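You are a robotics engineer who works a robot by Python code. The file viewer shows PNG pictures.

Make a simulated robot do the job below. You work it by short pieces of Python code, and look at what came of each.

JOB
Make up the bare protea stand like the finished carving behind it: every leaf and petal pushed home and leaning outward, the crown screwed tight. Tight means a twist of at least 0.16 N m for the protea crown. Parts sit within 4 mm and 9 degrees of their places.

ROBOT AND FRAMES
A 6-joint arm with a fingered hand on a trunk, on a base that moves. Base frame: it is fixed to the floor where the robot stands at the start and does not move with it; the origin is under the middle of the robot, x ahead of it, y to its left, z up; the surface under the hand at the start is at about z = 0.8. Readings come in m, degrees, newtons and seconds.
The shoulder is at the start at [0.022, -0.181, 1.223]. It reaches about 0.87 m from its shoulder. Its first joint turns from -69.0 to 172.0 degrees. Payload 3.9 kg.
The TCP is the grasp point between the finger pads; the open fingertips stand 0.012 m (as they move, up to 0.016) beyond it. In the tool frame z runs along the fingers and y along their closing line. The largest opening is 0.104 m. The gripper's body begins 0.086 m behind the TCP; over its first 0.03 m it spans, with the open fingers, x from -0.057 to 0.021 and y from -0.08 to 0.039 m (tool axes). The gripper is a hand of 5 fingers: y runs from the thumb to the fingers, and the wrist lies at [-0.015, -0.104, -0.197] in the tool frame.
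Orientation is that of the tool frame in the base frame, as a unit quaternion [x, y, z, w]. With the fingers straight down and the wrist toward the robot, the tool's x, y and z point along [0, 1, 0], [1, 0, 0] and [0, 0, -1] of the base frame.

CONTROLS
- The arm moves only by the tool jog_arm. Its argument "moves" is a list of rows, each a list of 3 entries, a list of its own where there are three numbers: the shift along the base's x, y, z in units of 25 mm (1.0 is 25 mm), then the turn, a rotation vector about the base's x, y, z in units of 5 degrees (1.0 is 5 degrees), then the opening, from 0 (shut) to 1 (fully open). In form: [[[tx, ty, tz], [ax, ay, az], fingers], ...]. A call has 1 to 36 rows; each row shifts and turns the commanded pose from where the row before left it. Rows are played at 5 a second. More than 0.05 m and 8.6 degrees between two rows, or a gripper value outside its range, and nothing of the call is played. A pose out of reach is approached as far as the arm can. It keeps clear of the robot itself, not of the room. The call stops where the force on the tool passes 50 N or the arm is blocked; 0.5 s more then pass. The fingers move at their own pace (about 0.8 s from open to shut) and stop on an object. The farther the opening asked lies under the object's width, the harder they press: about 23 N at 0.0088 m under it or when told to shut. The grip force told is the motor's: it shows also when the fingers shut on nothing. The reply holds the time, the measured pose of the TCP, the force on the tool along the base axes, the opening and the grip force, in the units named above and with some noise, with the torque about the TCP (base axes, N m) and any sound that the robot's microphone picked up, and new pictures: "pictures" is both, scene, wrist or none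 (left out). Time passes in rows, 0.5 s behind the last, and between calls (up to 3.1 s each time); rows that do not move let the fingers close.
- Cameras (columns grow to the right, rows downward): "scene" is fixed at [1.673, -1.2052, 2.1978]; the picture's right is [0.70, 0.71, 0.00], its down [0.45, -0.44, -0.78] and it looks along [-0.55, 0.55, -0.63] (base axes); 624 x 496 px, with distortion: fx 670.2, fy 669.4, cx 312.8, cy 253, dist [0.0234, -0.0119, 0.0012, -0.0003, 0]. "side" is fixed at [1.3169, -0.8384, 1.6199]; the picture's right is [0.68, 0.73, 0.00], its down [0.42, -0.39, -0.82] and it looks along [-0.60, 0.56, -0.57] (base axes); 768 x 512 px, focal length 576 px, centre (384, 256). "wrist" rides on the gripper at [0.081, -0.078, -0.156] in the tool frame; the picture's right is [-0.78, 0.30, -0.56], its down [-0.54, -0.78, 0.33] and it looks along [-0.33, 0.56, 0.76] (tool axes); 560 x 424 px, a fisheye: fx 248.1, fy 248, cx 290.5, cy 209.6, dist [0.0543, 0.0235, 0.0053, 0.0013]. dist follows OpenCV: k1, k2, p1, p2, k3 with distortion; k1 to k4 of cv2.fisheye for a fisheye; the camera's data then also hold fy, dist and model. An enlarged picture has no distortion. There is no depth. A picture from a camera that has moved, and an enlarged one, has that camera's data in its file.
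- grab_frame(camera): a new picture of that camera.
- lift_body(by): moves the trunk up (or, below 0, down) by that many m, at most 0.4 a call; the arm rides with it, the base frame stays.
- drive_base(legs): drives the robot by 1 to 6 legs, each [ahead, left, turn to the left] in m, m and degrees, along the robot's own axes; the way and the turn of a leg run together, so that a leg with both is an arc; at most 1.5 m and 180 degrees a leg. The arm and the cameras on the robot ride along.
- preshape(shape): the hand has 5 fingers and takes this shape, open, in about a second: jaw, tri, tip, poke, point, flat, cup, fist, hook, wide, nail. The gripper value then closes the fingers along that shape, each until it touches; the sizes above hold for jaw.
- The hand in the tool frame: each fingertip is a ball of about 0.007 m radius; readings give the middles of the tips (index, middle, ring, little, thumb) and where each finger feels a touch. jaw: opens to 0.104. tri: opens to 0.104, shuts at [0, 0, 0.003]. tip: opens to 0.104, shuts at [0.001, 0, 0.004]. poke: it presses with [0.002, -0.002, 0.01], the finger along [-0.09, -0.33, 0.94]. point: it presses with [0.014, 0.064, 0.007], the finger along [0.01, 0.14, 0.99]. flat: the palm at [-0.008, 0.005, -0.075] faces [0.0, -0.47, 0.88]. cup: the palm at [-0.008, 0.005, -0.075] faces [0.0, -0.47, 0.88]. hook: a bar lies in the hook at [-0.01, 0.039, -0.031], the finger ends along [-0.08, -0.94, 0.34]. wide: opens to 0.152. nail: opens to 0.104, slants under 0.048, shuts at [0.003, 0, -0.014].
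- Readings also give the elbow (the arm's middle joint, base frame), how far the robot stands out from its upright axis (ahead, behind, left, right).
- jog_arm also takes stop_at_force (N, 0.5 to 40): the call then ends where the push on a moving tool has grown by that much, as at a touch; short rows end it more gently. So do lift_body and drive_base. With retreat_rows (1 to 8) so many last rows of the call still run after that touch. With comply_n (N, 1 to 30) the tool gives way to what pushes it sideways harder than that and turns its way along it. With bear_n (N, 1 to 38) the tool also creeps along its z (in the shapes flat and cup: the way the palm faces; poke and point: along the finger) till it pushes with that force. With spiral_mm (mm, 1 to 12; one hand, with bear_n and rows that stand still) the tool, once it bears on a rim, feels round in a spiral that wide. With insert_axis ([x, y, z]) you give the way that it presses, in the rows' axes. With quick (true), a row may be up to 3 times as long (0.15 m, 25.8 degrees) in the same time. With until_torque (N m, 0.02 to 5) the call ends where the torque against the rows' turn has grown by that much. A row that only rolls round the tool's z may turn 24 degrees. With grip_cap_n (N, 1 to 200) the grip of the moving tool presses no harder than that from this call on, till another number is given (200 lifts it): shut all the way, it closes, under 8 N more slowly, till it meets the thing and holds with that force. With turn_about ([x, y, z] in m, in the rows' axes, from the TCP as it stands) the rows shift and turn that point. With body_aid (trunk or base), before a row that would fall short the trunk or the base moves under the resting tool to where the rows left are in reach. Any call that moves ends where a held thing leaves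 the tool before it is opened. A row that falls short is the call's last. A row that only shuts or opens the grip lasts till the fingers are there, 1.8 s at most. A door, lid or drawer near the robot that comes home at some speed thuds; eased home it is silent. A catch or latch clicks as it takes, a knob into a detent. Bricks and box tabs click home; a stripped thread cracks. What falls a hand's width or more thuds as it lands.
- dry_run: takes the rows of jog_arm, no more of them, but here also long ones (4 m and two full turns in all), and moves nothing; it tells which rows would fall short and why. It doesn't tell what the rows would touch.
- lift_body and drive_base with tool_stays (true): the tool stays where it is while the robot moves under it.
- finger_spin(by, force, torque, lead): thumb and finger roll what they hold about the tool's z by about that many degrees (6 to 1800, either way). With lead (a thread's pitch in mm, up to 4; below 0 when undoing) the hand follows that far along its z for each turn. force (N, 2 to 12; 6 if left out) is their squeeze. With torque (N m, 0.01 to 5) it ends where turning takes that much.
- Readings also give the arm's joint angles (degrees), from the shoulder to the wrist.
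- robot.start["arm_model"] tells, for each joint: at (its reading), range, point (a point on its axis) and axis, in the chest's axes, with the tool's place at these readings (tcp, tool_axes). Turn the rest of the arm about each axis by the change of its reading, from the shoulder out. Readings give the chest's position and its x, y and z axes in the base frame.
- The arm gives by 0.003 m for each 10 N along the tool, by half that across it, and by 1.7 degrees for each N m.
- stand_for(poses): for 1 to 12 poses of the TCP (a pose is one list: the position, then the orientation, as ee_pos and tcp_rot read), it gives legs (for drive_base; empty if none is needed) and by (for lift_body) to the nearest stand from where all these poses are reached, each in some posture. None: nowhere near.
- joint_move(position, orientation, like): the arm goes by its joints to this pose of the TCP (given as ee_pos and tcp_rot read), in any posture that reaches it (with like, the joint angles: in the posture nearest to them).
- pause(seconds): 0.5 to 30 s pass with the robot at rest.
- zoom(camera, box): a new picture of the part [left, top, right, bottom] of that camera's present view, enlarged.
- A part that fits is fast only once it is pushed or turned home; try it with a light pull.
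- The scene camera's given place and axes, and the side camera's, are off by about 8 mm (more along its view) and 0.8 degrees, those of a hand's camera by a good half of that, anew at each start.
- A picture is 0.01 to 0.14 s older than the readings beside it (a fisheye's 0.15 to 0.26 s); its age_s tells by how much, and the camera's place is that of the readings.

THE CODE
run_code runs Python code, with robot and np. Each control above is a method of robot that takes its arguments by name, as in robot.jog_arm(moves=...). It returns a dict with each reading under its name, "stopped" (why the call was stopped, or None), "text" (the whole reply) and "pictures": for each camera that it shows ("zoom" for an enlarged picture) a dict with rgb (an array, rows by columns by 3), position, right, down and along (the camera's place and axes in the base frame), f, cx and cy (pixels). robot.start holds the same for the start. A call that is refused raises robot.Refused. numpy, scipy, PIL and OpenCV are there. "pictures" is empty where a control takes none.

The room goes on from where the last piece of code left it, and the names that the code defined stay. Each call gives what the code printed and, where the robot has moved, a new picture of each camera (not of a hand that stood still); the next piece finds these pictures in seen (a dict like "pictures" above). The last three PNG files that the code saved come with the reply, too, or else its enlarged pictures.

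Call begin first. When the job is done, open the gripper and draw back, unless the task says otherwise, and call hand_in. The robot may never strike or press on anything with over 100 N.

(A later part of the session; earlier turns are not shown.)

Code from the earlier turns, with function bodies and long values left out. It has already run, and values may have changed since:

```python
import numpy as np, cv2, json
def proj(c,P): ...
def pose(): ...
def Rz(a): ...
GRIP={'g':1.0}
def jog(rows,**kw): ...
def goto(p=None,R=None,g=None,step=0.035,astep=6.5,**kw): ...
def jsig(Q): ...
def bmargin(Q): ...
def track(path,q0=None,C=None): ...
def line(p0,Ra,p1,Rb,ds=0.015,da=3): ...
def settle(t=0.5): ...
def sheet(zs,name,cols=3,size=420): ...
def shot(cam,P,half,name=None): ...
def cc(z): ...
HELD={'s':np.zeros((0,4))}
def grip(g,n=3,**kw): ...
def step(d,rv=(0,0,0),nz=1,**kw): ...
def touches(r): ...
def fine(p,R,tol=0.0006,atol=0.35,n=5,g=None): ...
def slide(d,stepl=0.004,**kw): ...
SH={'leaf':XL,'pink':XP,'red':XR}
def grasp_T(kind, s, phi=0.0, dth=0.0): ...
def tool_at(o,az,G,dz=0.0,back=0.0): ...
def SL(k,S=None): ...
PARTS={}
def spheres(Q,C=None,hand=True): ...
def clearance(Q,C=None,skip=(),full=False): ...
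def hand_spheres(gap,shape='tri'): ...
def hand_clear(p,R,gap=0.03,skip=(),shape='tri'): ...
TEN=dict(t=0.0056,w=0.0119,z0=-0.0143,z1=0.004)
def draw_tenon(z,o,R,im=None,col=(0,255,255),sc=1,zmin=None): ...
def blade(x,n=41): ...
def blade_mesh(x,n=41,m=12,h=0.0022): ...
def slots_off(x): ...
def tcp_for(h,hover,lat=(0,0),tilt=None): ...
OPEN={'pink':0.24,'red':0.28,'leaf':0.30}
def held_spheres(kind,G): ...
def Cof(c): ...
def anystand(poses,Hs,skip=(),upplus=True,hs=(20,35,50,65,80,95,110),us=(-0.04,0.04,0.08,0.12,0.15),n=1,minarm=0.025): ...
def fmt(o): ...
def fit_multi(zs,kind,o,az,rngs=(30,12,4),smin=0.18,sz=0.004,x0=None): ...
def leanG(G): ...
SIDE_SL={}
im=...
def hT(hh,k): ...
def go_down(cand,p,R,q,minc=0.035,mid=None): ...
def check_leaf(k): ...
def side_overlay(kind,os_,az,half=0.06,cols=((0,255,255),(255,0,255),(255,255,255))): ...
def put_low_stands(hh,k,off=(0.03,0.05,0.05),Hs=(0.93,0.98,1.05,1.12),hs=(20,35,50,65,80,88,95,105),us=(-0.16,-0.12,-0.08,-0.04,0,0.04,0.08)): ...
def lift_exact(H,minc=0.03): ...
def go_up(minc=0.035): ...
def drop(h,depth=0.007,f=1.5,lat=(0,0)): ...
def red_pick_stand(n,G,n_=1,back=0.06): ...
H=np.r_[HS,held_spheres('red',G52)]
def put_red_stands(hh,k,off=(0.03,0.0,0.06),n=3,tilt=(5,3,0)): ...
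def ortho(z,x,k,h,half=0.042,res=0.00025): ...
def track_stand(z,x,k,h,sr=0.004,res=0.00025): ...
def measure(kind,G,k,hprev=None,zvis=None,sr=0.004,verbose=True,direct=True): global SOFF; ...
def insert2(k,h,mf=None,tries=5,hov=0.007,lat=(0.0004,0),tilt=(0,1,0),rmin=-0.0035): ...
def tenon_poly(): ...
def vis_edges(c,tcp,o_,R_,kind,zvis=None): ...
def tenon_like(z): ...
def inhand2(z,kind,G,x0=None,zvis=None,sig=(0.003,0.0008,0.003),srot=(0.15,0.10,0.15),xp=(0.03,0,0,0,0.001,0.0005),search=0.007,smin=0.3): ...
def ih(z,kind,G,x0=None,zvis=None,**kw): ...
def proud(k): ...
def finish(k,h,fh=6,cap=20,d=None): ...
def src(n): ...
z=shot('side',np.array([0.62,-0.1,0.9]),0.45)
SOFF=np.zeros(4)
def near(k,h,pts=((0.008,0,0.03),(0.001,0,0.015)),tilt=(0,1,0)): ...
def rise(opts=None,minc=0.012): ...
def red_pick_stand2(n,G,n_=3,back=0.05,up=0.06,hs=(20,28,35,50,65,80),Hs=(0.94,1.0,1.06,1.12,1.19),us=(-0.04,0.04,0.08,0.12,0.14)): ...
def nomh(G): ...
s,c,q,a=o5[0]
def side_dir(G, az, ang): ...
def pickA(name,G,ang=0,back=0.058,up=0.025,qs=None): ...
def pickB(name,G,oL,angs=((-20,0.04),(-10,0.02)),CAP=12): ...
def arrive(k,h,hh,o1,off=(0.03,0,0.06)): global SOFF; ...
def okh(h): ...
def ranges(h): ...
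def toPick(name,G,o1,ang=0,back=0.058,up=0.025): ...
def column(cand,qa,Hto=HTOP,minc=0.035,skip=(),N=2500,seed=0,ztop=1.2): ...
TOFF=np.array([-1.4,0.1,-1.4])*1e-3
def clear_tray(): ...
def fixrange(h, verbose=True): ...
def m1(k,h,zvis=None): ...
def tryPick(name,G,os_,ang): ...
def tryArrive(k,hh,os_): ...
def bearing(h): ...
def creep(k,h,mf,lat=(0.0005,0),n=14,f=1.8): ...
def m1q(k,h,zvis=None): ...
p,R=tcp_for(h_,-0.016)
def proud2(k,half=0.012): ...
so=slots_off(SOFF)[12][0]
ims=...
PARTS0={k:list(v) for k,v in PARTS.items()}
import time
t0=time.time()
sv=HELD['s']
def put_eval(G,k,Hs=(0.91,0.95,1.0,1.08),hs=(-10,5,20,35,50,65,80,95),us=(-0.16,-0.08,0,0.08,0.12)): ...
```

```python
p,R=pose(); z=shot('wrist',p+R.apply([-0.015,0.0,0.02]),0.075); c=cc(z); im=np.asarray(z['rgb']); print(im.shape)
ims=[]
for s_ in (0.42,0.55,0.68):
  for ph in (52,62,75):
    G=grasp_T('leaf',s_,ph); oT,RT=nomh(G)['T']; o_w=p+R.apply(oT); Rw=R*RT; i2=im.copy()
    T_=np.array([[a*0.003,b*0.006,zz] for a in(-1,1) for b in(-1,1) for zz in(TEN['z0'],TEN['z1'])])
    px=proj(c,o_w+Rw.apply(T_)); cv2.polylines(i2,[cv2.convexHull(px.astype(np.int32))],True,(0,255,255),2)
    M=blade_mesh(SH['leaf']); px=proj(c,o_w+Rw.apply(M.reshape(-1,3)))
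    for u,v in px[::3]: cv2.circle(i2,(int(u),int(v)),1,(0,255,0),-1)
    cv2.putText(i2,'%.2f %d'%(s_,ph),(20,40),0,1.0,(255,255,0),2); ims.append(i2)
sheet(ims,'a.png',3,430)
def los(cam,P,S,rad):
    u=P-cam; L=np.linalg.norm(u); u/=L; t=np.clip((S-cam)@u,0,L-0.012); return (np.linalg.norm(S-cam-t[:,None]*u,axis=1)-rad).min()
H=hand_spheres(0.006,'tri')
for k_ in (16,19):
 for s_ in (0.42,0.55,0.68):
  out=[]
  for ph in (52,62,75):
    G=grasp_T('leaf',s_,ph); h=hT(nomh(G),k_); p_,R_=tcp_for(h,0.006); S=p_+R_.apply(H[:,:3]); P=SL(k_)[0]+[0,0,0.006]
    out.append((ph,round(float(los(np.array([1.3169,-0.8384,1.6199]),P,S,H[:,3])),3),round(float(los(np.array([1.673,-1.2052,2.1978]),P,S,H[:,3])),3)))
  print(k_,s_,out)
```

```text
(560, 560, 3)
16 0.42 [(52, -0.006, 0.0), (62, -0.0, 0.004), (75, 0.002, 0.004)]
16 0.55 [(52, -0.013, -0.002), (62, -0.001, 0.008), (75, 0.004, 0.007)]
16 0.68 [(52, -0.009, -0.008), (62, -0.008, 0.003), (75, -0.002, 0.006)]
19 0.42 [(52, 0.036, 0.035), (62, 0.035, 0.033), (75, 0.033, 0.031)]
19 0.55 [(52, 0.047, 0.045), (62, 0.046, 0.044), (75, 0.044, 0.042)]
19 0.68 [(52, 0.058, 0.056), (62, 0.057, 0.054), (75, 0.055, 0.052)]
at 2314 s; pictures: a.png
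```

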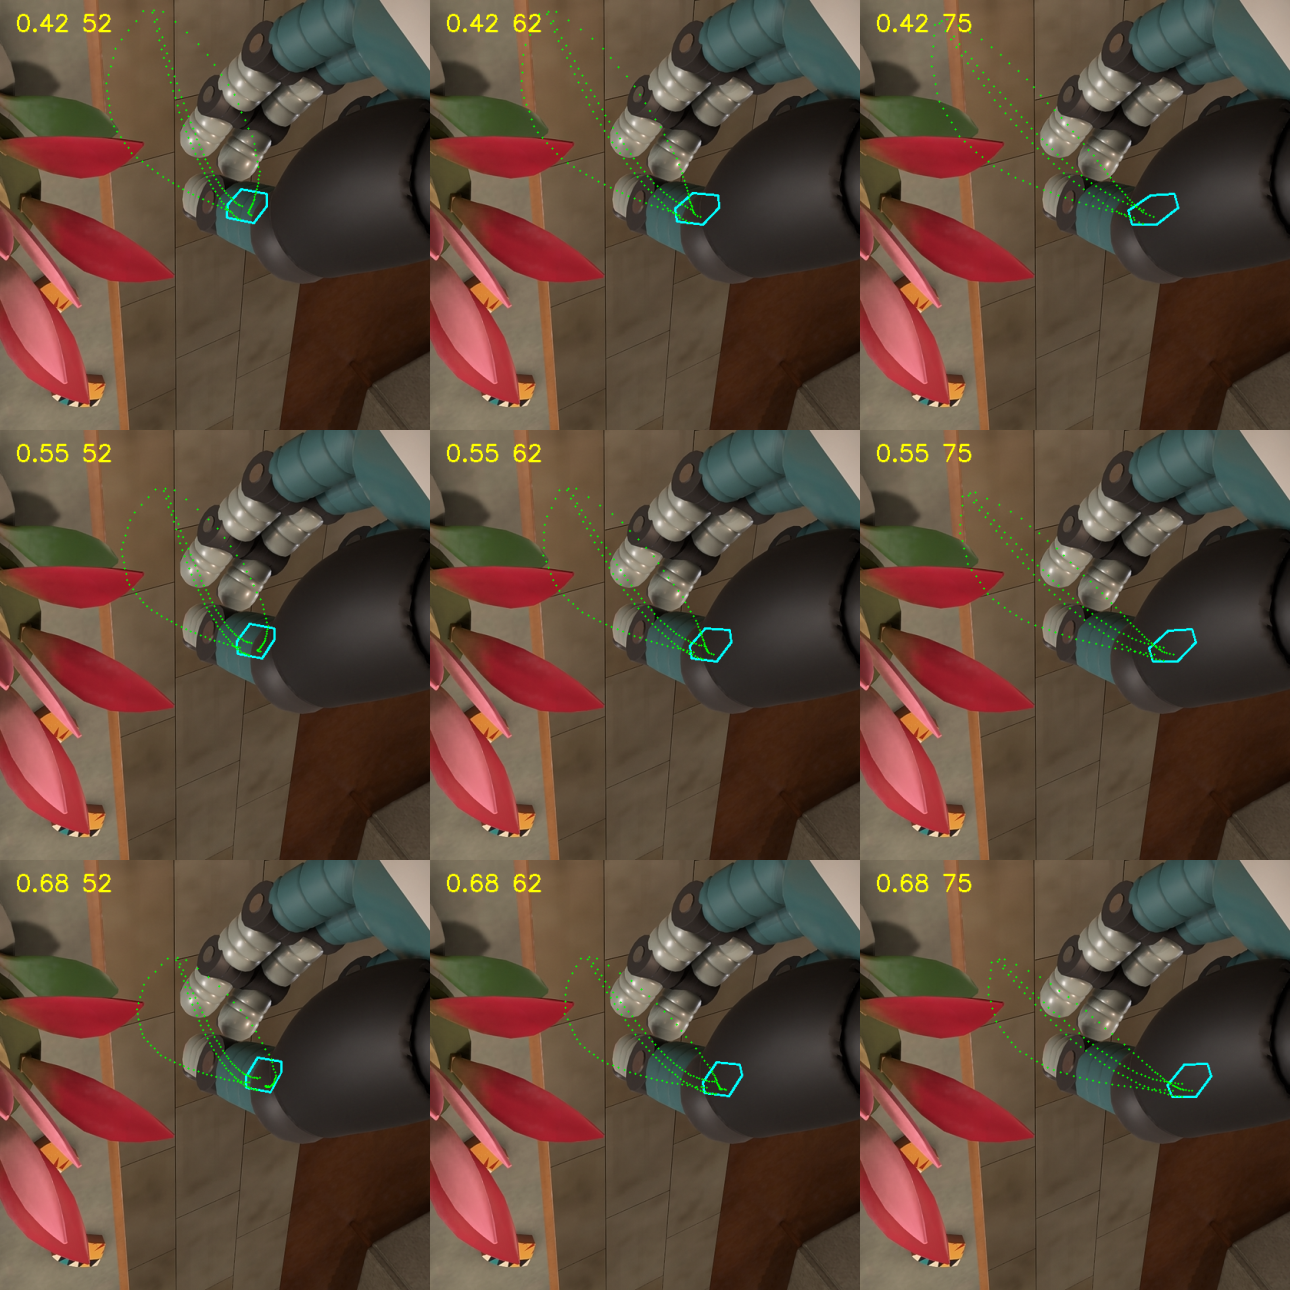

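```python
grip(OPEN['leaf'],3)
CS=np.array([1.3169,-0.8384,1.6199]); CC_=np.array([1.673,-1.2052,2.1978])
def leaf_pick_eval(name,G,skip=()):
    _,o,az=PARTS[name]; Gt=leanG(G); pg,Rg=tool_at(o,az,Gt); c=hand_clear(pg,Rg,gap=0.03,skip=[name]+list(skip))[0]
    o_=anystand([(pg,Rg),tool_at(o,az,Gt,back=0.055),tool_at(o,az,Gt,dz=0.07)],(0.91,0.94,1.0,1.06,1.12),skip=[name]+list(skip),hs=(-10,5,20,35,50,65,80),us=(-0.04,0.04,0.08,0.12,0.14),n=1,minarm=0.03) if c[0]>0.004 else None
    return c,o_
sv=PARTS['L1'][1]; PARTS['L1'][1]=None
for s_ in (0.42,0.5,0.58,0.68):
  for ph in (62,72,82,92):
    G=grasp_T('leaf',s_,ph); h=hT(nomh(G),16); p_,R_=tcp_for(h,0.003); S=p_+R_.apply(H[:,:3]); so,saz=SL(16)
    Ps=[so+Rz(saz).apply([0.003,t_,0.003]) for t_ in (-0.006,0,0.006)]
    c,o_=leaf_pick_eval('L0',G)
    print(s_,ph,'side',[round(float(los(CS,P,S,H[:,3]))*1000) for P in Ps],'scene',[round(float(los(CC_,P,S,H[:,3]))*1000) for P in Ps],'put',hand_clear(*tcp_for(h,-0.017),gap=0.03)[0],'pick',c,fmt(o_) if o_ else None)
PARTS['L1'][1]=sv
```

```text
0.42 62 side [-2, -1, -1] scene [5, 2, -2] put (0.0195, 'sbase') pick (0.0058, 't1') 1.00 [0.14, 0.12, 5.0, 0.91] [8, 118, 85, -13, 66, -141] 0.079 t2
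0.42 72 side [2, 0, -1] scene [5, 2, -2] put (0.0137, 'sbase') pick (-0.0029, 't1') None
0.42 82 side [2, 0, -1] scene [4, 2, -2] put (0.0036, 'sbase') pick (-0.013, 't1') None
0.42 92 side [2, 0, -1] scene [4, 2, -2] put (-0.0055, 'sbase') pick (-0.0223, 't1') None
0.5 62 side [-3, -1, 0] scene [6, 5, 1] put (0.0279, 'sbase') pick (0.0123, 't1') 0.99 [0.08, -0.02, 20.0, 1.0] [-19, 122, 80, 2, 51, -146] 0.085 t2
0.5 72 side [0, 1, -1] scene [6, 5, 0] put (0.0209, 'sbase') pick (0.0042, 't1') 1.00 [0.12, 0.12, 5.0, 0.94] [-4, 119, 84, -1, 58, -144] 0.061 t2
0.5 82 side [3, 1, -1] scene [5, 4, 0] put (0.01, 'sbase') pick (-0.0066, 't1') None
0.5 92 side [2, 0, -1] scene [5, 4, 1] put (-0.0005, 'sbase') pick (-0.0154, 't1') None
0.58 62 side [-6, -1, 1] scene [4, 7, 4] put (0.0365, 'sbase') pick (0.0197, 't1') 1.00 [0.08, -0.02, 20.0, 0.94] [-4, 120, 78, -6, 61, -135] 0.090 t2
0.58 72 side [-1, 2, 1] scene [4, 6, 3] put (0.0287, 'sbase') pick (0.0114, 't1') 1.00 [0.14, 0.12, 5.0, 0.91] [8, 116, 85, -10, 63, -133] 0.067 t2
0.58 82 side [-1, 3, 0] scene [4, 5, 3] put (0.0177, 'sbase') pick (-0.0005, 't1') None
0.58 92 side [-2, 2, -1] scene [2, 5, 4] put (0.0071, 'sbase') pick (-0.0088, 't1') None
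0.68 62 side [-11, -7, -2] scene [0, 5, 8] put (0.0431, 'M18') pick (0.0218, 'toy') 0.99 [0.12, -0.02, 20.0, 1.0] [-16, 120, 82, -3, 55, -138] 0.096 t2
0.68 72 side [-6, -1, 4] scene [1, 6, 7] put (0.0388, 'sbase') pick (0.0208, 't1') 0.99 [0.14, 0.12, 5.0, 0.91] [4, 120, 82, -4, 67, -134] 0.075 t2
0.68 82 side [-6, -1, 3] scene [0, 5, 6] put (0.0279, 'sbase') pick (0.0081, 't1') 0.95 [0.12, 0.12, 5.0, 0.94] [-4, 118, 85, 3, 55, -137] 0.054 t2
0.68 92 side [-6, -1, 2] scene [-1, 4, 5] put (0.0176, 'sbase') pick (-0.001, 't1') None
at 2315 s; pictures: scene, wrist, side
```

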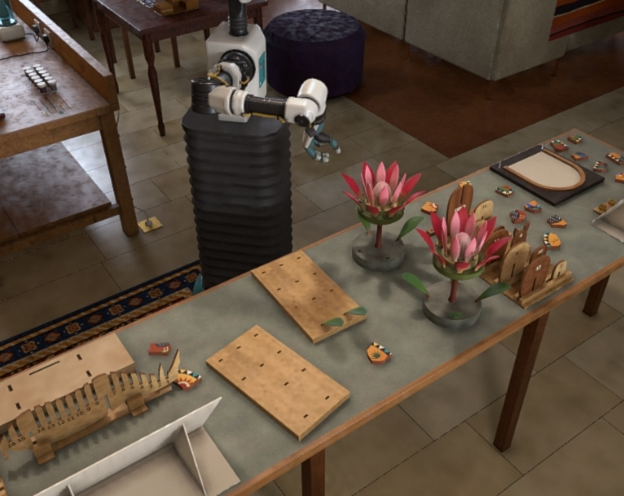

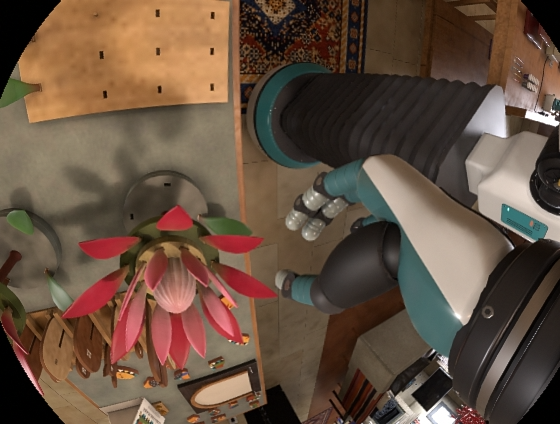

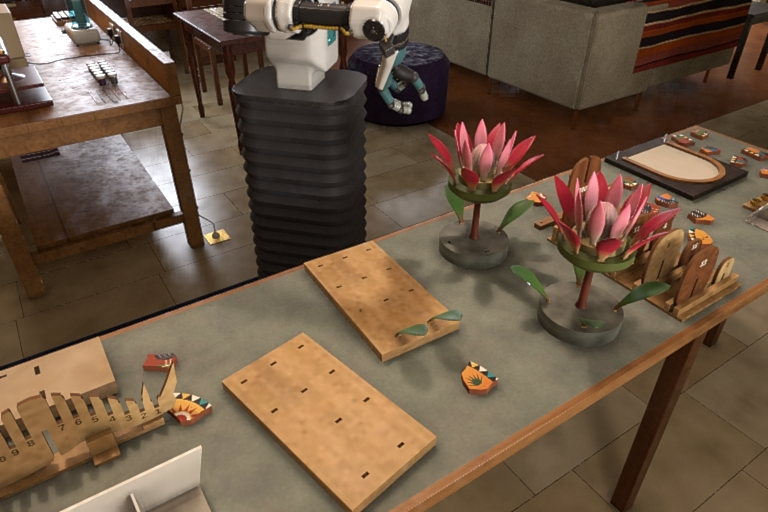

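```python
sv=HELD['s']
for s_,ph in ((0.58,70),(0.58,60),(0.5,62),(0.68,70),(0.68,-35),(0.62,-30),(0.68,-20),(0.6,-15),(0.6,0)):
    G=grasp_T('leaf',s_,ph); c,o_=leaf_pick_eval('L1',G)
    print(s_,ph,'pick',c,fmt(o_) if o_ else None); print('     put',put_eval(G,19))
HELD['s']=sv
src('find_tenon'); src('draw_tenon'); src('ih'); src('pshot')
```

```text
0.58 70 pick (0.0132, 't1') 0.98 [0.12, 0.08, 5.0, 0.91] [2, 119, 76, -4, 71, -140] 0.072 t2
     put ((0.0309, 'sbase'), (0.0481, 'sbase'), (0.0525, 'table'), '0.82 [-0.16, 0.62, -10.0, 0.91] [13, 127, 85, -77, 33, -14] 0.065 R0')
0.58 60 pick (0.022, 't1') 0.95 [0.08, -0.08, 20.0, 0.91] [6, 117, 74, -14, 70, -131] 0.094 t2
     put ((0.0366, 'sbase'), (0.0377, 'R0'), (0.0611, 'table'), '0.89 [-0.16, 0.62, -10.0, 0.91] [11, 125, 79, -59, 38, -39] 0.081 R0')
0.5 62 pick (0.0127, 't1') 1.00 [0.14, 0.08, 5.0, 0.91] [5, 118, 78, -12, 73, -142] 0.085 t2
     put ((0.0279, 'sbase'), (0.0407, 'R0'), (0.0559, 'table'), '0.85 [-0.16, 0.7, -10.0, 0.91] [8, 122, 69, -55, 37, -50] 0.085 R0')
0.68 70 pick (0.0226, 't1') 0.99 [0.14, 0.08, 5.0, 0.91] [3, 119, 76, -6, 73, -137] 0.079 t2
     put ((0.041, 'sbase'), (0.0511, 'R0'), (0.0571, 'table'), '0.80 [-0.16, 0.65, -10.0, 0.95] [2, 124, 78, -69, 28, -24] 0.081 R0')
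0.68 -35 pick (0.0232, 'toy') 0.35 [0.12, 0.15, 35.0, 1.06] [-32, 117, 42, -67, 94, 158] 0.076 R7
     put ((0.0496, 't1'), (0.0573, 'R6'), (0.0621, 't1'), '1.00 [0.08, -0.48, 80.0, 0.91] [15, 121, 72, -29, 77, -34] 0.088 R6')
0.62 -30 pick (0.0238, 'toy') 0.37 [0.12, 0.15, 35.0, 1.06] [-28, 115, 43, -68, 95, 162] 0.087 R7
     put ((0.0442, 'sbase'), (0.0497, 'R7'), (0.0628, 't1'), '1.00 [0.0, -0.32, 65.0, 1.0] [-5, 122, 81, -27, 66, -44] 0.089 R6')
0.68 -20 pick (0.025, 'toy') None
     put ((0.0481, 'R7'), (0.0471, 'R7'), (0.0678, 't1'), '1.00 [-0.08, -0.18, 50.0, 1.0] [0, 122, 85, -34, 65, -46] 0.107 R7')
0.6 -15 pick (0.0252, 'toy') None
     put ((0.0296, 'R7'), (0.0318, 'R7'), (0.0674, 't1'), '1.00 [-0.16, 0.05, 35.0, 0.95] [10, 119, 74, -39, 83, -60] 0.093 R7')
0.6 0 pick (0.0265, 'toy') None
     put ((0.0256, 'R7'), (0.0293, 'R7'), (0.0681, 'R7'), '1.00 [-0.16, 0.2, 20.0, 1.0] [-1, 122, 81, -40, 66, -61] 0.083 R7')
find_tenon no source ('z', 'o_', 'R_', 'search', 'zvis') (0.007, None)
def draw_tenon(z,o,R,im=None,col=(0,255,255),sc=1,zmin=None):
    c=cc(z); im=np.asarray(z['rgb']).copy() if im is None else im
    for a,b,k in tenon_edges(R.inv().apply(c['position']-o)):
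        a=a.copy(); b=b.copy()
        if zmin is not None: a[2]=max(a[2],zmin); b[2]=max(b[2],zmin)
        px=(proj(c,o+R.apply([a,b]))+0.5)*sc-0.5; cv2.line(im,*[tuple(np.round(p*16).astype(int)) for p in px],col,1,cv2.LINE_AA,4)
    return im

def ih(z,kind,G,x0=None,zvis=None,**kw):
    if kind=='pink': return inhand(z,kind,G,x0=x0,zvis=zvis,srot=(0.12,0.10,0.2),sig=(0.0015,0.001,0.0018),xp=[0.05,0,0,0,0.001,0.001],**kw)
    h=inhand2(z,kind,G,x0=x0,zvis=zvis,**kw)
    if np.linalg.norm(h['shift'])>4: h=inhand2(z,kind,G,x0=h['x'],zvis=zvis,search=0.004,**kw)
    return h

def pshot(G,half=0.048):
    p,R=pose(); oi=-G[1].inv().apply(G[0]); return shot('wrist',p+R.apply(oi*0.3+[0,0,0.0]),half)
at 2315 s; pictures: none, as the robot has not moved
```

```python
_,o,az=PARTS['L1']
for s_,ph in ((0.62,-32),(0.6,-42),(0.55,-45),(0.55,-35),(0.68,-45),(0.62,-55)):
    G=grasp_T('leaf',s_,ph); Gt=leanG(G); pg,Rg=tool_at(o,az,Gt); print(s_,ph,hand_clear(pg,Rg,gap=0.032,skip=['L1'])[:2])
    for ang in (0,-25):
        d=side_dir(Gt,az,ang); cs=min(hand_clear(pg+d*t,Rg,gap=0.032,skip=['L1'])[0] for t in np.arange(0.0,0.06,0.01)); ce=hand_clear(pg+d*0.055,Rg,gap=0.032)[0]
        o_=anystand([(pg,Rg),(pg+d*0.055,Rg),(pg+[0,0,0.06],Rg),(pg+d*0.055+[0,0,0.04],Rg)],(0.91,0.94,1.0,1.06,1.12,1.19),skip=['L1'],hs=(5,12,20,28,35,50,65,80),us=(0.08,0.12,0.14),n=1,minarm=0.035) if cs[0]>0.008 else None
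        print('   ',ang,cs,ce,fmt(o_) if o_ else None)
print(OPEN)
```

```text
0.62 -32 [(0.0231, 'toy'), (0.0237, 'L0')]
    0 (0.0231, 'toy') (0.0173, 'L1') 0.39 [0.12, 0.15, 35.0, 1.06] [-27, 115, 45, -69, 94, 162] 0.088 R7
    -25 (0.0172, 'L0') (0.0155, 'L0') 0.54 [0.12, 0.15, 28.0, 1.06] [-41, 127, 42, -55, 91, 160] 0.084 R7
0.6 -42 [(0.0057, 'L0'), (0.0233, 'toy')]
    0 (0.0057, 'L0') (0.019, 'L1') None
    -25 (0.0057, 'L0') (0.0087, 'M12') None
0.55 -45 [(-0.0041, 'L0'), (0.0248, 't1')]
    0 (-0.0041, 'L0') (0.01, 'M12') None
    -25 (-0.0041, 'L0') (0.0065, 'M12') None
0.55 -35 [(0.0119, 'L0'), (0.0244, 'toy')]
    0 (0.0119, 'L0') (0.014, 'L1') 0.57 [0.12, 0.22, 28.0, 1.0] [-11, 116, 48, -79, 97, 155] 0.053 R7
    -25 (0.0119, 'L0') (0.0125, 'L0') 0.72 [0.12, 0.22, 28.0, 1.06] [-32, 119, 44, -67, 88, 156] 0.047 R7
0.68 -45 [(0.0102, 'L0'), (0.0219, 'toy')]
    0 (0.0102, 'L0') (0.0131, 'M12') 0.58 [0.12, 0.15, 35.0, 1.06] [-28, 118, 51, -76, 92, 159] 0.079 R7
    -25 (0.007, 'M12') (0.0027, 'M12') None
0.62 -55 [(-0.0086, 'L0'), (0.0236, 'toy')]
    0 (-0.0086, 'L0') (-0.0043, 'M12') None
    -25 (-0.0086, 'L0') (0.0009, 'L0') None
{'pink': 0.24, 'red': 0.28, 'leaf': 0.3}
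at 2315 s; pictures: none, as the robot has not moved
```

```python
GL=grasp_T('leaf',.58,62)
sv=HELD['s']; HELD['s']=held_spheres('leaf',GL)
o19,_=put_low_stands(nomh(GL),19,off=(0.03,-0.04,0.04),Hs=(0.91,0.95,1.0),hs=(-10,-3,5,12,20),us=(-0.2,-0.16,-0.12,-0.08)); HELD['s']=sv
_,o,az=PARTS['L1']; Gt=leanG(GL); pg,Rg=tool_at(o,az,Gt)
for ang in (-20,0,20):
    d=side_dir(Gt,az,ang); print(ang,d.round(2),min(hand_clear(pg+d*t,Rg,gap=0.032)[0] for t in np.arange(0.0,0.06,0.005)),hand_clear(pg+d*0.06,Rg,gap=0.032))
oL1=anystand([(pg,Rg),tool_at(o,az,Gt,back=0.06),tool_at(o,az,Gt,dz=0.07),tool_at(o,az,Gt,back=0.06,dz=0.06)],(0.91,0.94,1.0,1.06),skip=['L1'],hs=(5,12,20,28,35),us=(0.04,0.08,0.12),n=4,minarm=0.04)
for x in oL1: print(fmt([x]))
```

```text
0.87 [-0.16, 0.62, -10.0, 0.91] [12, 125, 80, -63, 36, -34] 0.079 R0
0.87 [-0.16, 0.62, -10.0, 0.95] [0, 126, 79, -61, 30, -34] 0.078 R0
0.79 [-0.2, 0.7, -10.0, 0.91] [-4, 127, 60, -34, 35, -61] 0.100 R0
0.79 [-0.2, 0.7, -10.0, 0.95] [-15, 128, 59, -28, 30, -65] 0.103 R0
[[(0.0162, 'sbase'), (0.0331, 'bowl'), (0.036, 'R0')], [(0.04, 'sbase'), (0.0639, 'bowl'), (0.0713, 'R0')]] [(0.0353, 'sbase'), (0.0436, 'table'), (0.0543, 'R0')] [(0.0602, 'table'), (0.0622, 't1'), (0.0724, 'sbase')]
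-20 [ 0.48 -0.77  0.41] (0.0083, 'L1') [(0.0238, 'L1'), (0.037, 't2'), (0.0499, 'table')]
0 [ 0.22 -0.94  0.26] (0.0074, 'L1') [(0.0244, 't2'), (0.0281, 'L1'), (0.0408, 'table')]
20 [-0.07 -0.99  0.08] (0.0075, 'L1') [(0.0138, 't2'), (0.0299, 'table'), (0.0304, 'L1')]
1.00 [0.12, -0.0, 12.0, 0.91] [8, 117, 79, -14, 71, -134] 0.090 t2
0.99 [0.12, -0.0, 12.0, 0.94] [-1, 118, 78, -10, 67, -138] 0.090 t2
0.93 [0.08, -0.08, 20.0, 0.91] [8, 115, 75, -15, 68, -129] 0.087 toy2
0.92 [0.08, -0.08, 20.0, 0.94] [-1, 116, 75, -11, 65, -134] 0.090 t2
at 2315 s; pictures: none, as the robot has not moved
```

```python
TOFF_R=TOFF.copy(); TOFF=np.zeros(3)
def toPickL(name,G,o1,ang=-10,back=0.062,up=0.025):
    kind,o,az=PARTS[name]; Gt=leanG(G); pg,Rg=tool_at(o+TOFF,az,Gt); d=side_dir(Gt,az,ang); s,c,q,a=o1
    if abs(GRIP['g']-0.32)>0.01: grip(0.32,2)
    go_up(); print('down',go_down(c,pg+d*back+[0,0,up+0.035],Rg,q)); return pickA(name,G,ang,back,up)
fm=toPickL('L1',GL,oL1[1])
```

```text
down (0.04310820066404748, 'L1')
[(0.0269, 'L1'), (0.0331, 't2'), (0.0496, 'table')] 25.1 0.067
[ 2.5 -6.6  0.4 -1.5 -0.1  1.3] [56, 48] 0.68
at 2337 s; pictures: scene, wrist, side, a.png
```

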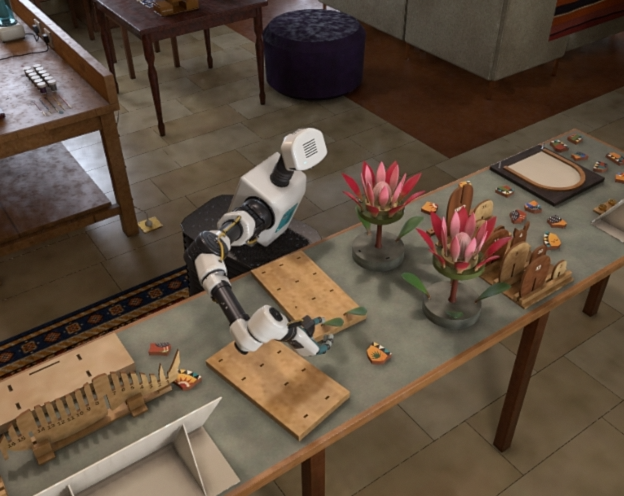

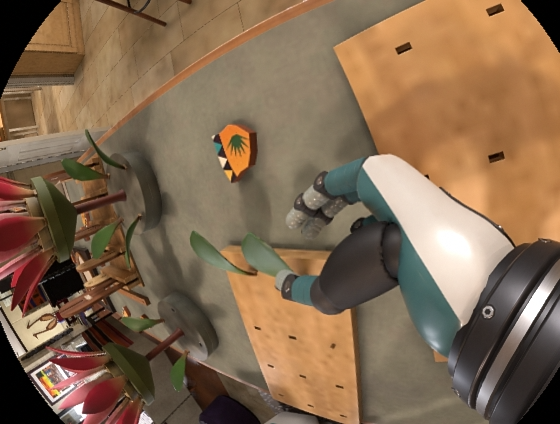

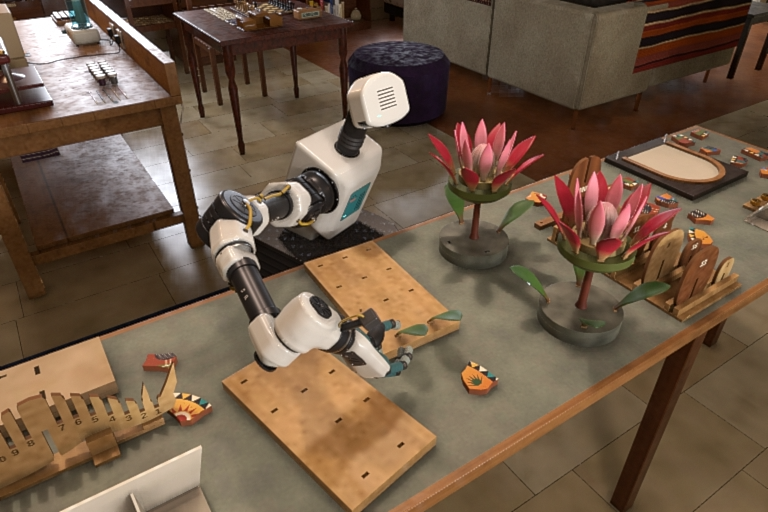

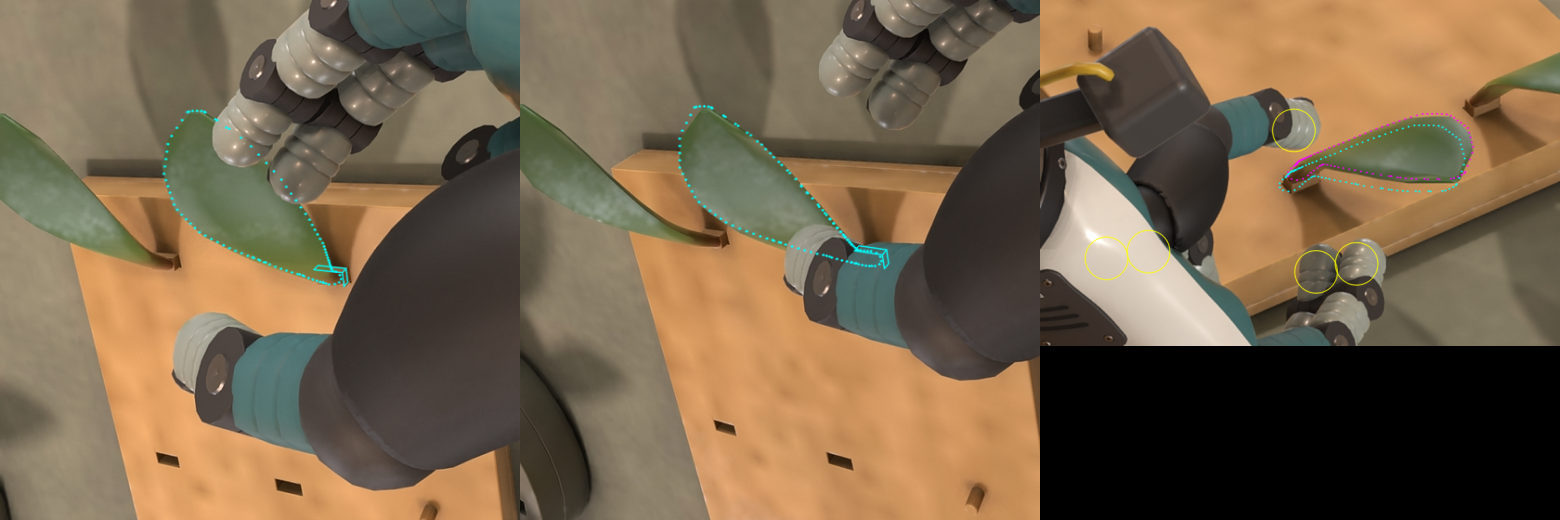

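```python
def pickB1(name,G,oL,angs=((-8,0.04),(-4,0.02))):
    kind,o,az=PARTS[name]; Gt=leanG(G); pg,Rg=tool_at(oL,az,Gt); PARTS[name][1]=np.array(oL)
    for a_,b_ in list(angs)+[(0,0)]:
        p=pg+side_dir(Gt,az,a_)*b_; Q=track(line(*pose(),p,Rg)); c=clearance(Q,skip=[name],full=True); print('  in',c[0],round(clearance(Q)[0],4),bmargin(Q).min().round(1),jsig(Q).min().round(3)); assert c[0][0]>0.006
        r=goto(p,Rg,step=0.005,stop_at_force=2); assert not r['stopped'],'touched'
    settle(); fine(pg+Rg.apply([0,0.0007,0]),Rg,0.0008,0.5,3); r=settle(); print(r['mean force'],touches(r))
    z=shot('wrist',oL+Rz(az).apply(blade(SH[kind],5)[0][2]),0.06); f=fit_multi([z],kind,oL,az,sz=0.001); print((f['x']*[1e3,1e3,1e3,1,1,1]).round(1),f['n'],round(f['mad'],2))
    sheet([f['ims'][0],side_overlay(kind,[oL,PARTS0[name][1]],az,half=0.045)],'a.png',2,750)
oL=PARTS['L1'][1]+np.array([2.0,-5.2,0.2])*1e-3
pickB1('L1',GL,oL)
```

```text
in (0.0303, 't2') 0.0135 27.8 0.069
  in (0.0236, 't2') 0.0092 29.8 0.069
  in (0.0214, 't2') 0.0116 31.7 0.07
[0.13, -0.11, 0.0] []
[-1.  -2.3 -0.7 -1.  -0.2  1.8] [47] 0.59
at 2344 s; pictures: scene, wrist, side, a.png
```

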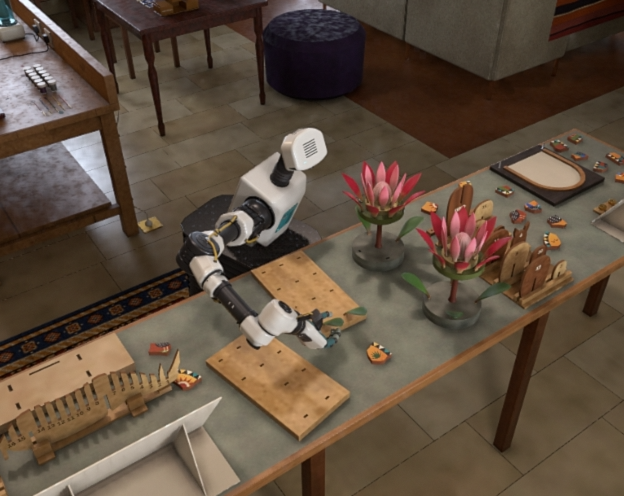

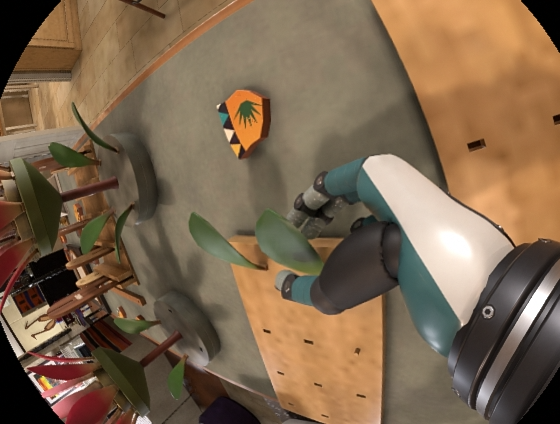

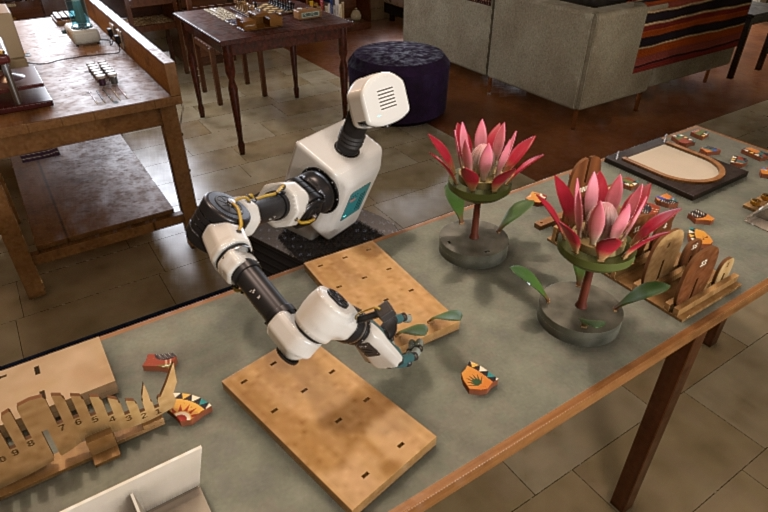

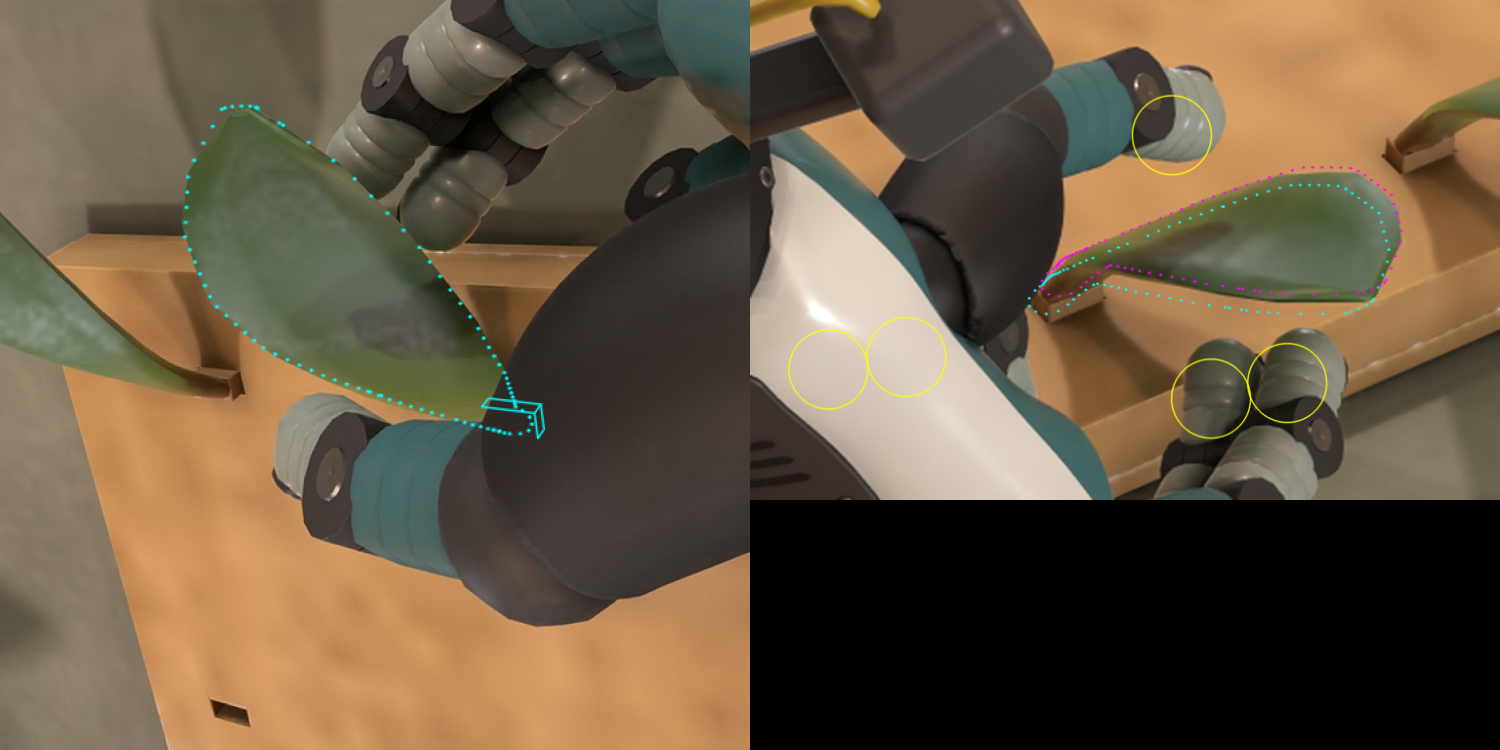

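```python
def pickB2(name,G,oL,trim=(0,0,0),CAP=12):
    kind,o,az=PARTS[name]
    if np.any(trim): step(np.array(trim),nz=0); settle()
    r=jog([[[0,0,0],[0,0,0],g] for g in (0.24,0.18,0.13,0.09,0.06,0.03,0.0,0.0,0.0,0.0)],grip_cap_n=CAP); print('  closed',r['finger_gap'],r['grasp_force'],r['mean force'],touches(r))
    assert r['finger_gap']>0.0012; p0,R0_=pose(); zs=[shot('wrist',p0+R0_.apply([0.005,0,0.005]),0.055),shot('side',oL+Rz(az).apply([0.025,0,0.025]),0.045),shot('scene',oL+Rz(az).apply([0.025,0,0.025]),0.045)]
    r=slide([0,0,0.024],0.002,stop_at_force=5); assert not r['stopped'],'stuck'
    PARTS[name][1]=None; HELD.update(s=held_spheres(kind,G),name=name,G=G,kind=kind,o=oL)
    r=slide([0,0,0.03],0.005,stop_at_force=4); assert not r['stopped']; settle()
    p,R=pose(); d=p-p0; z2=[shot('wrist',p+R.apply([0.005,0,0.005]),0.055),shot('side',oL+d+Rz(az).apply([0.025,0,0.025]),0.045),shot('scene',oL+d+Rz(az).apply([0.025,0,0.025]),0.045)]
    sheet([np.asarray(z['rgb']) for z in zs+z2],'a.png',3,520); return zs,z2,(p0,R0_)
zs1,zs2,P0L1=pickB2('L1',GL,oL,trim=(-0.0005,-0.0012,-0.0003))
```

```text
closed 0.0086 11.5 [-0.77, 0.24, 1.08] ['touch: [[0.0069, 0.0043, 0.0032], [-0.0094, 0.0024, 0.0027], -, -, [0.0006, -0.0031, 0.0021]]']
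at 2354 s; pictures: scene, wrist, side, a.png
```

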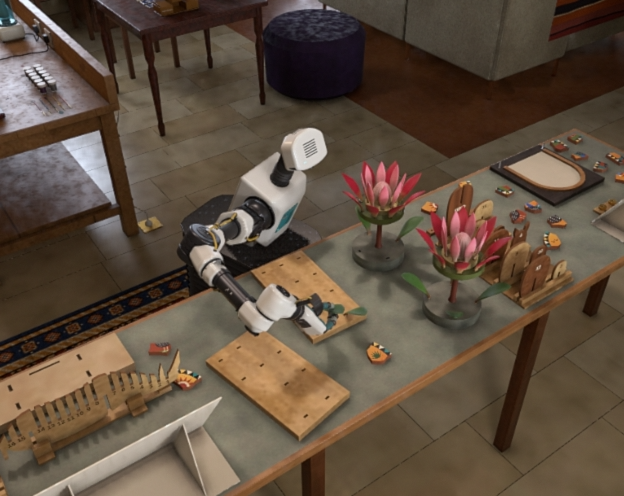

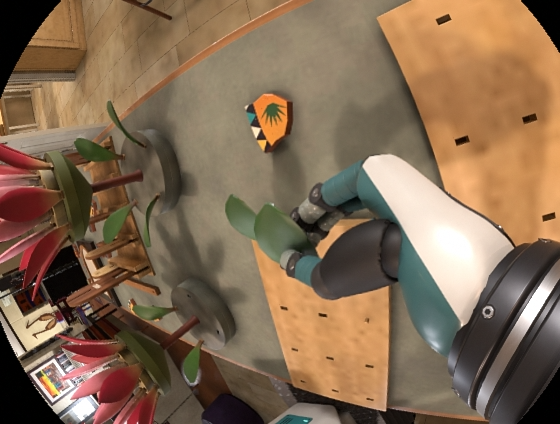

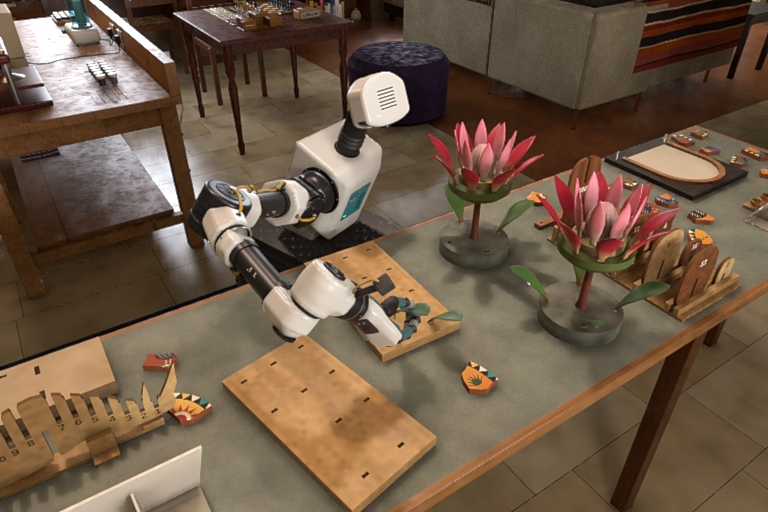

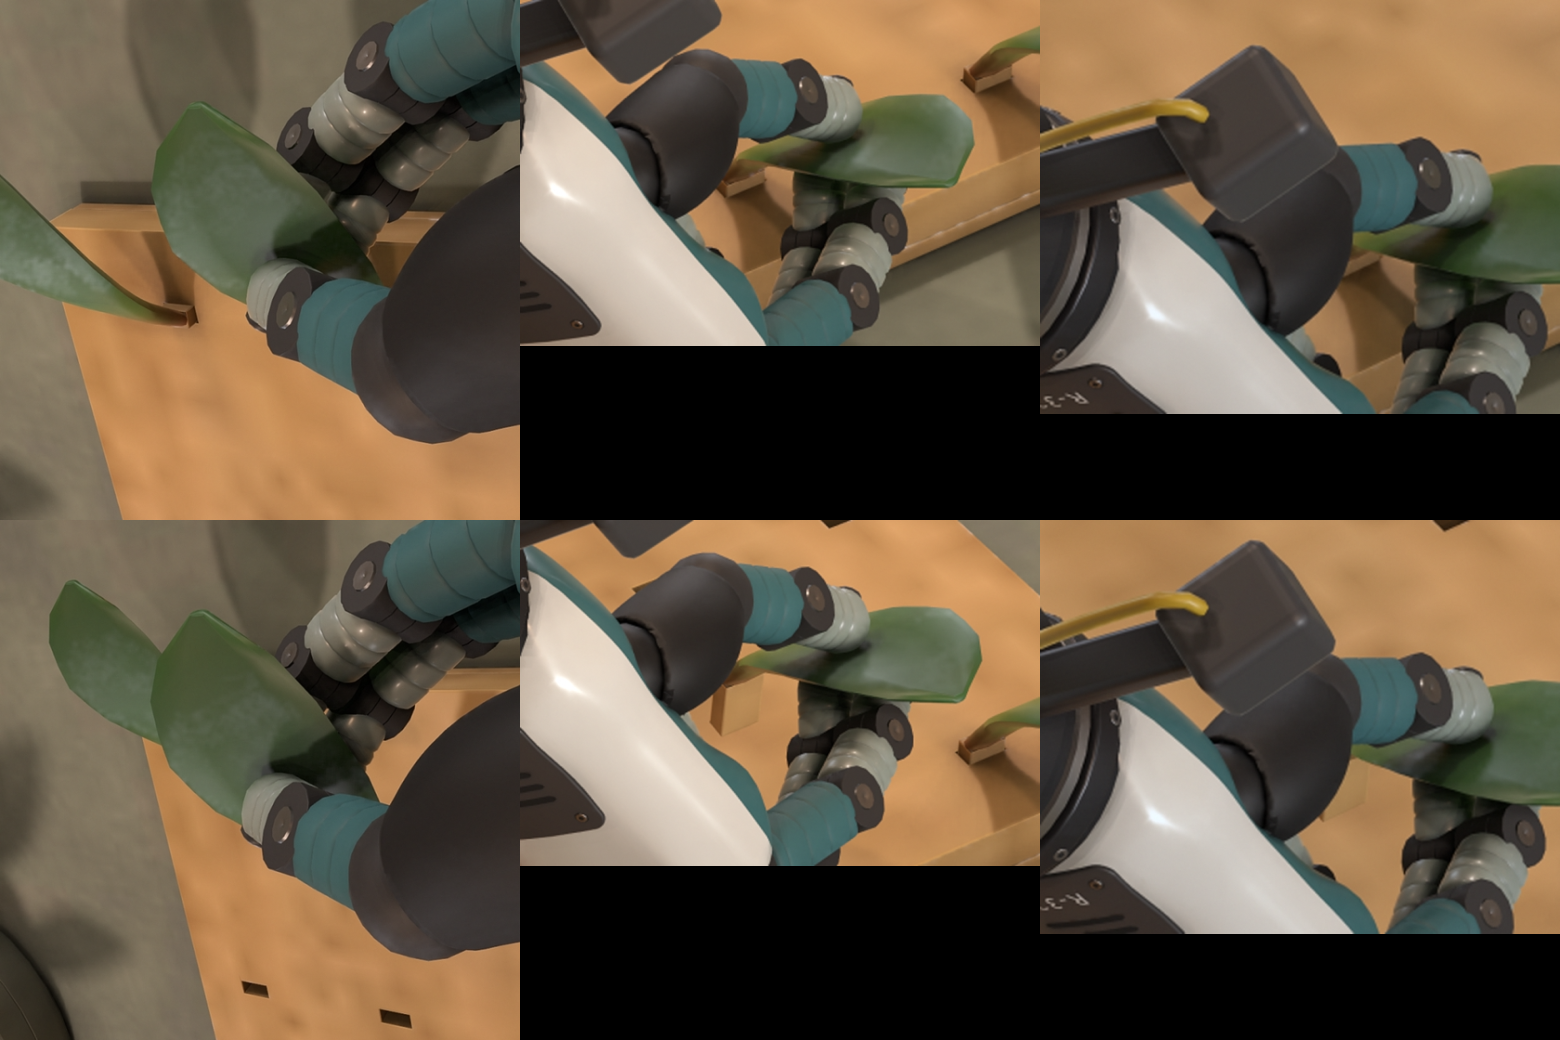

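```python
p,R=pose(); d=np.array([0,-0.015,0.035]); Q=track(line(p,R,p+d,R)); print(clearance(Q,full=True)); r=slide(d,0.007,stop_at_force=3); settle()
hN=nomh(GL)
sv=list(PARTS['L0']); PARTS['L0'][1:]=SL(19)
print('16 with a leaf in 19'); o16,h=put_low_stands(hN,16,off=(0.02,-0.04,0.03),Hs=(0.91,0.95,1.0),hs=(5,12,20,28,35),us=(-0.16,-0.08,0,0.08,0.12))
PARTS['L0']=sv
print('16 without'); o16,h=put_low_stands(hN,16,off=(0.02,-0.04,0.03),Hs=(0.91,0.95,1.0),hs=(5,12,20,28,35),us=(-0.16,-0.08,0,0.08,0.12))
for x in o16:
    S,rad=spheres(x[2],Cof(x[1])); P=SL(16)[0]+[0,0,0.004]; print(fmt([x]),round(float(los(CS,P,S[0][-7:] if S.ndim==3 else S[-7:],rad[-7:])),3))
```

```text
[(0.048, 't1'), (0.0609, 'L0'), (0.0685, 'table')]
16 with a leaf in 19
1.00 [0.0, 0.38, 5.0, 0.91] [7, 122, 82, -10, 63, -131] 0.083 L0
1.00 [0.0, 0.38, 5.0, 0.95] [-4, 123, 81, -5, 58, -138] 0.086 L0
0.97 [-0.08, 0.22, 20.0, 0.91] [6, 121, 76, -11, 57, -122] 0.096 L0
0.96 [-0.08, 0.22, 20.0, 1.0] [-20, 124, 75, 6, 47, -139] 0.090 L0
[[(0.0162, 'sbase'), (0.0331, 'bowl'), (0.036, 'R6')], [(0.0275, 'sbase'), (0.0379, 'M18'), (0.0583, 'bowl')]] [(0.0353, 'sbase'), (0.0436, 'table'), (0.0532, 'M18')] [(0.0517, 'M18'), (0.0587, 't1'), (0.0602, 'table')]
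16 without
1.00 [0.0, 0.38, 5.0, 0.91] [7, 122, 82, -10, 63, -131] 0.106 t1
1.00 [0.0, 0.38, 5.0, 0.95] [-4, 123, 81, -5, 58, -138] 0.102 R7
0.97 [-0.08, 0.22, 20.0, 0.91] [6, 121, 76, -11, 57, -122] 0.108 t1
0.96 [-0.08, 0.22, 20.0, 1.0] [-20, 124, 75, 6, 47, -139] 0.106 t1
[[(0.0162, 'sbase'), (0.0331, 'bowl'), (0.036, 'R6')], [(0.0275, 'sbase'), (0.0379, 'M18'), (0.0583, 'bowl')]] [(0.0353, 'sbase'), (0.0436, 'table'), (0.0532, 'M18')] [(0.0517, 'M18'), (0.0587, 't1'), (0.0602, 'table')]
1.00 [0.0, 0.38, 5.0, 0.91] [7, 122, 82, -10, 63, -131] 0.106 t1 0.112
1.00 [0.0, 0.38, 5.0, 0.95] [-4, 123, 81, -5, 58, -138] 0.102 R7 0.116
0.97 [-0.08, 0.22, 20.0, 0.91] [6, 121, 76, -11, 57, -122] 0.108 t1 0.106
0.96 [-0.08, 0.22, 20.0, 1.0] [-20, 124, 75, 6, 47, -139] 0.106 t1 0.116
at 2356 s; pictures: scene, wrist, side
```

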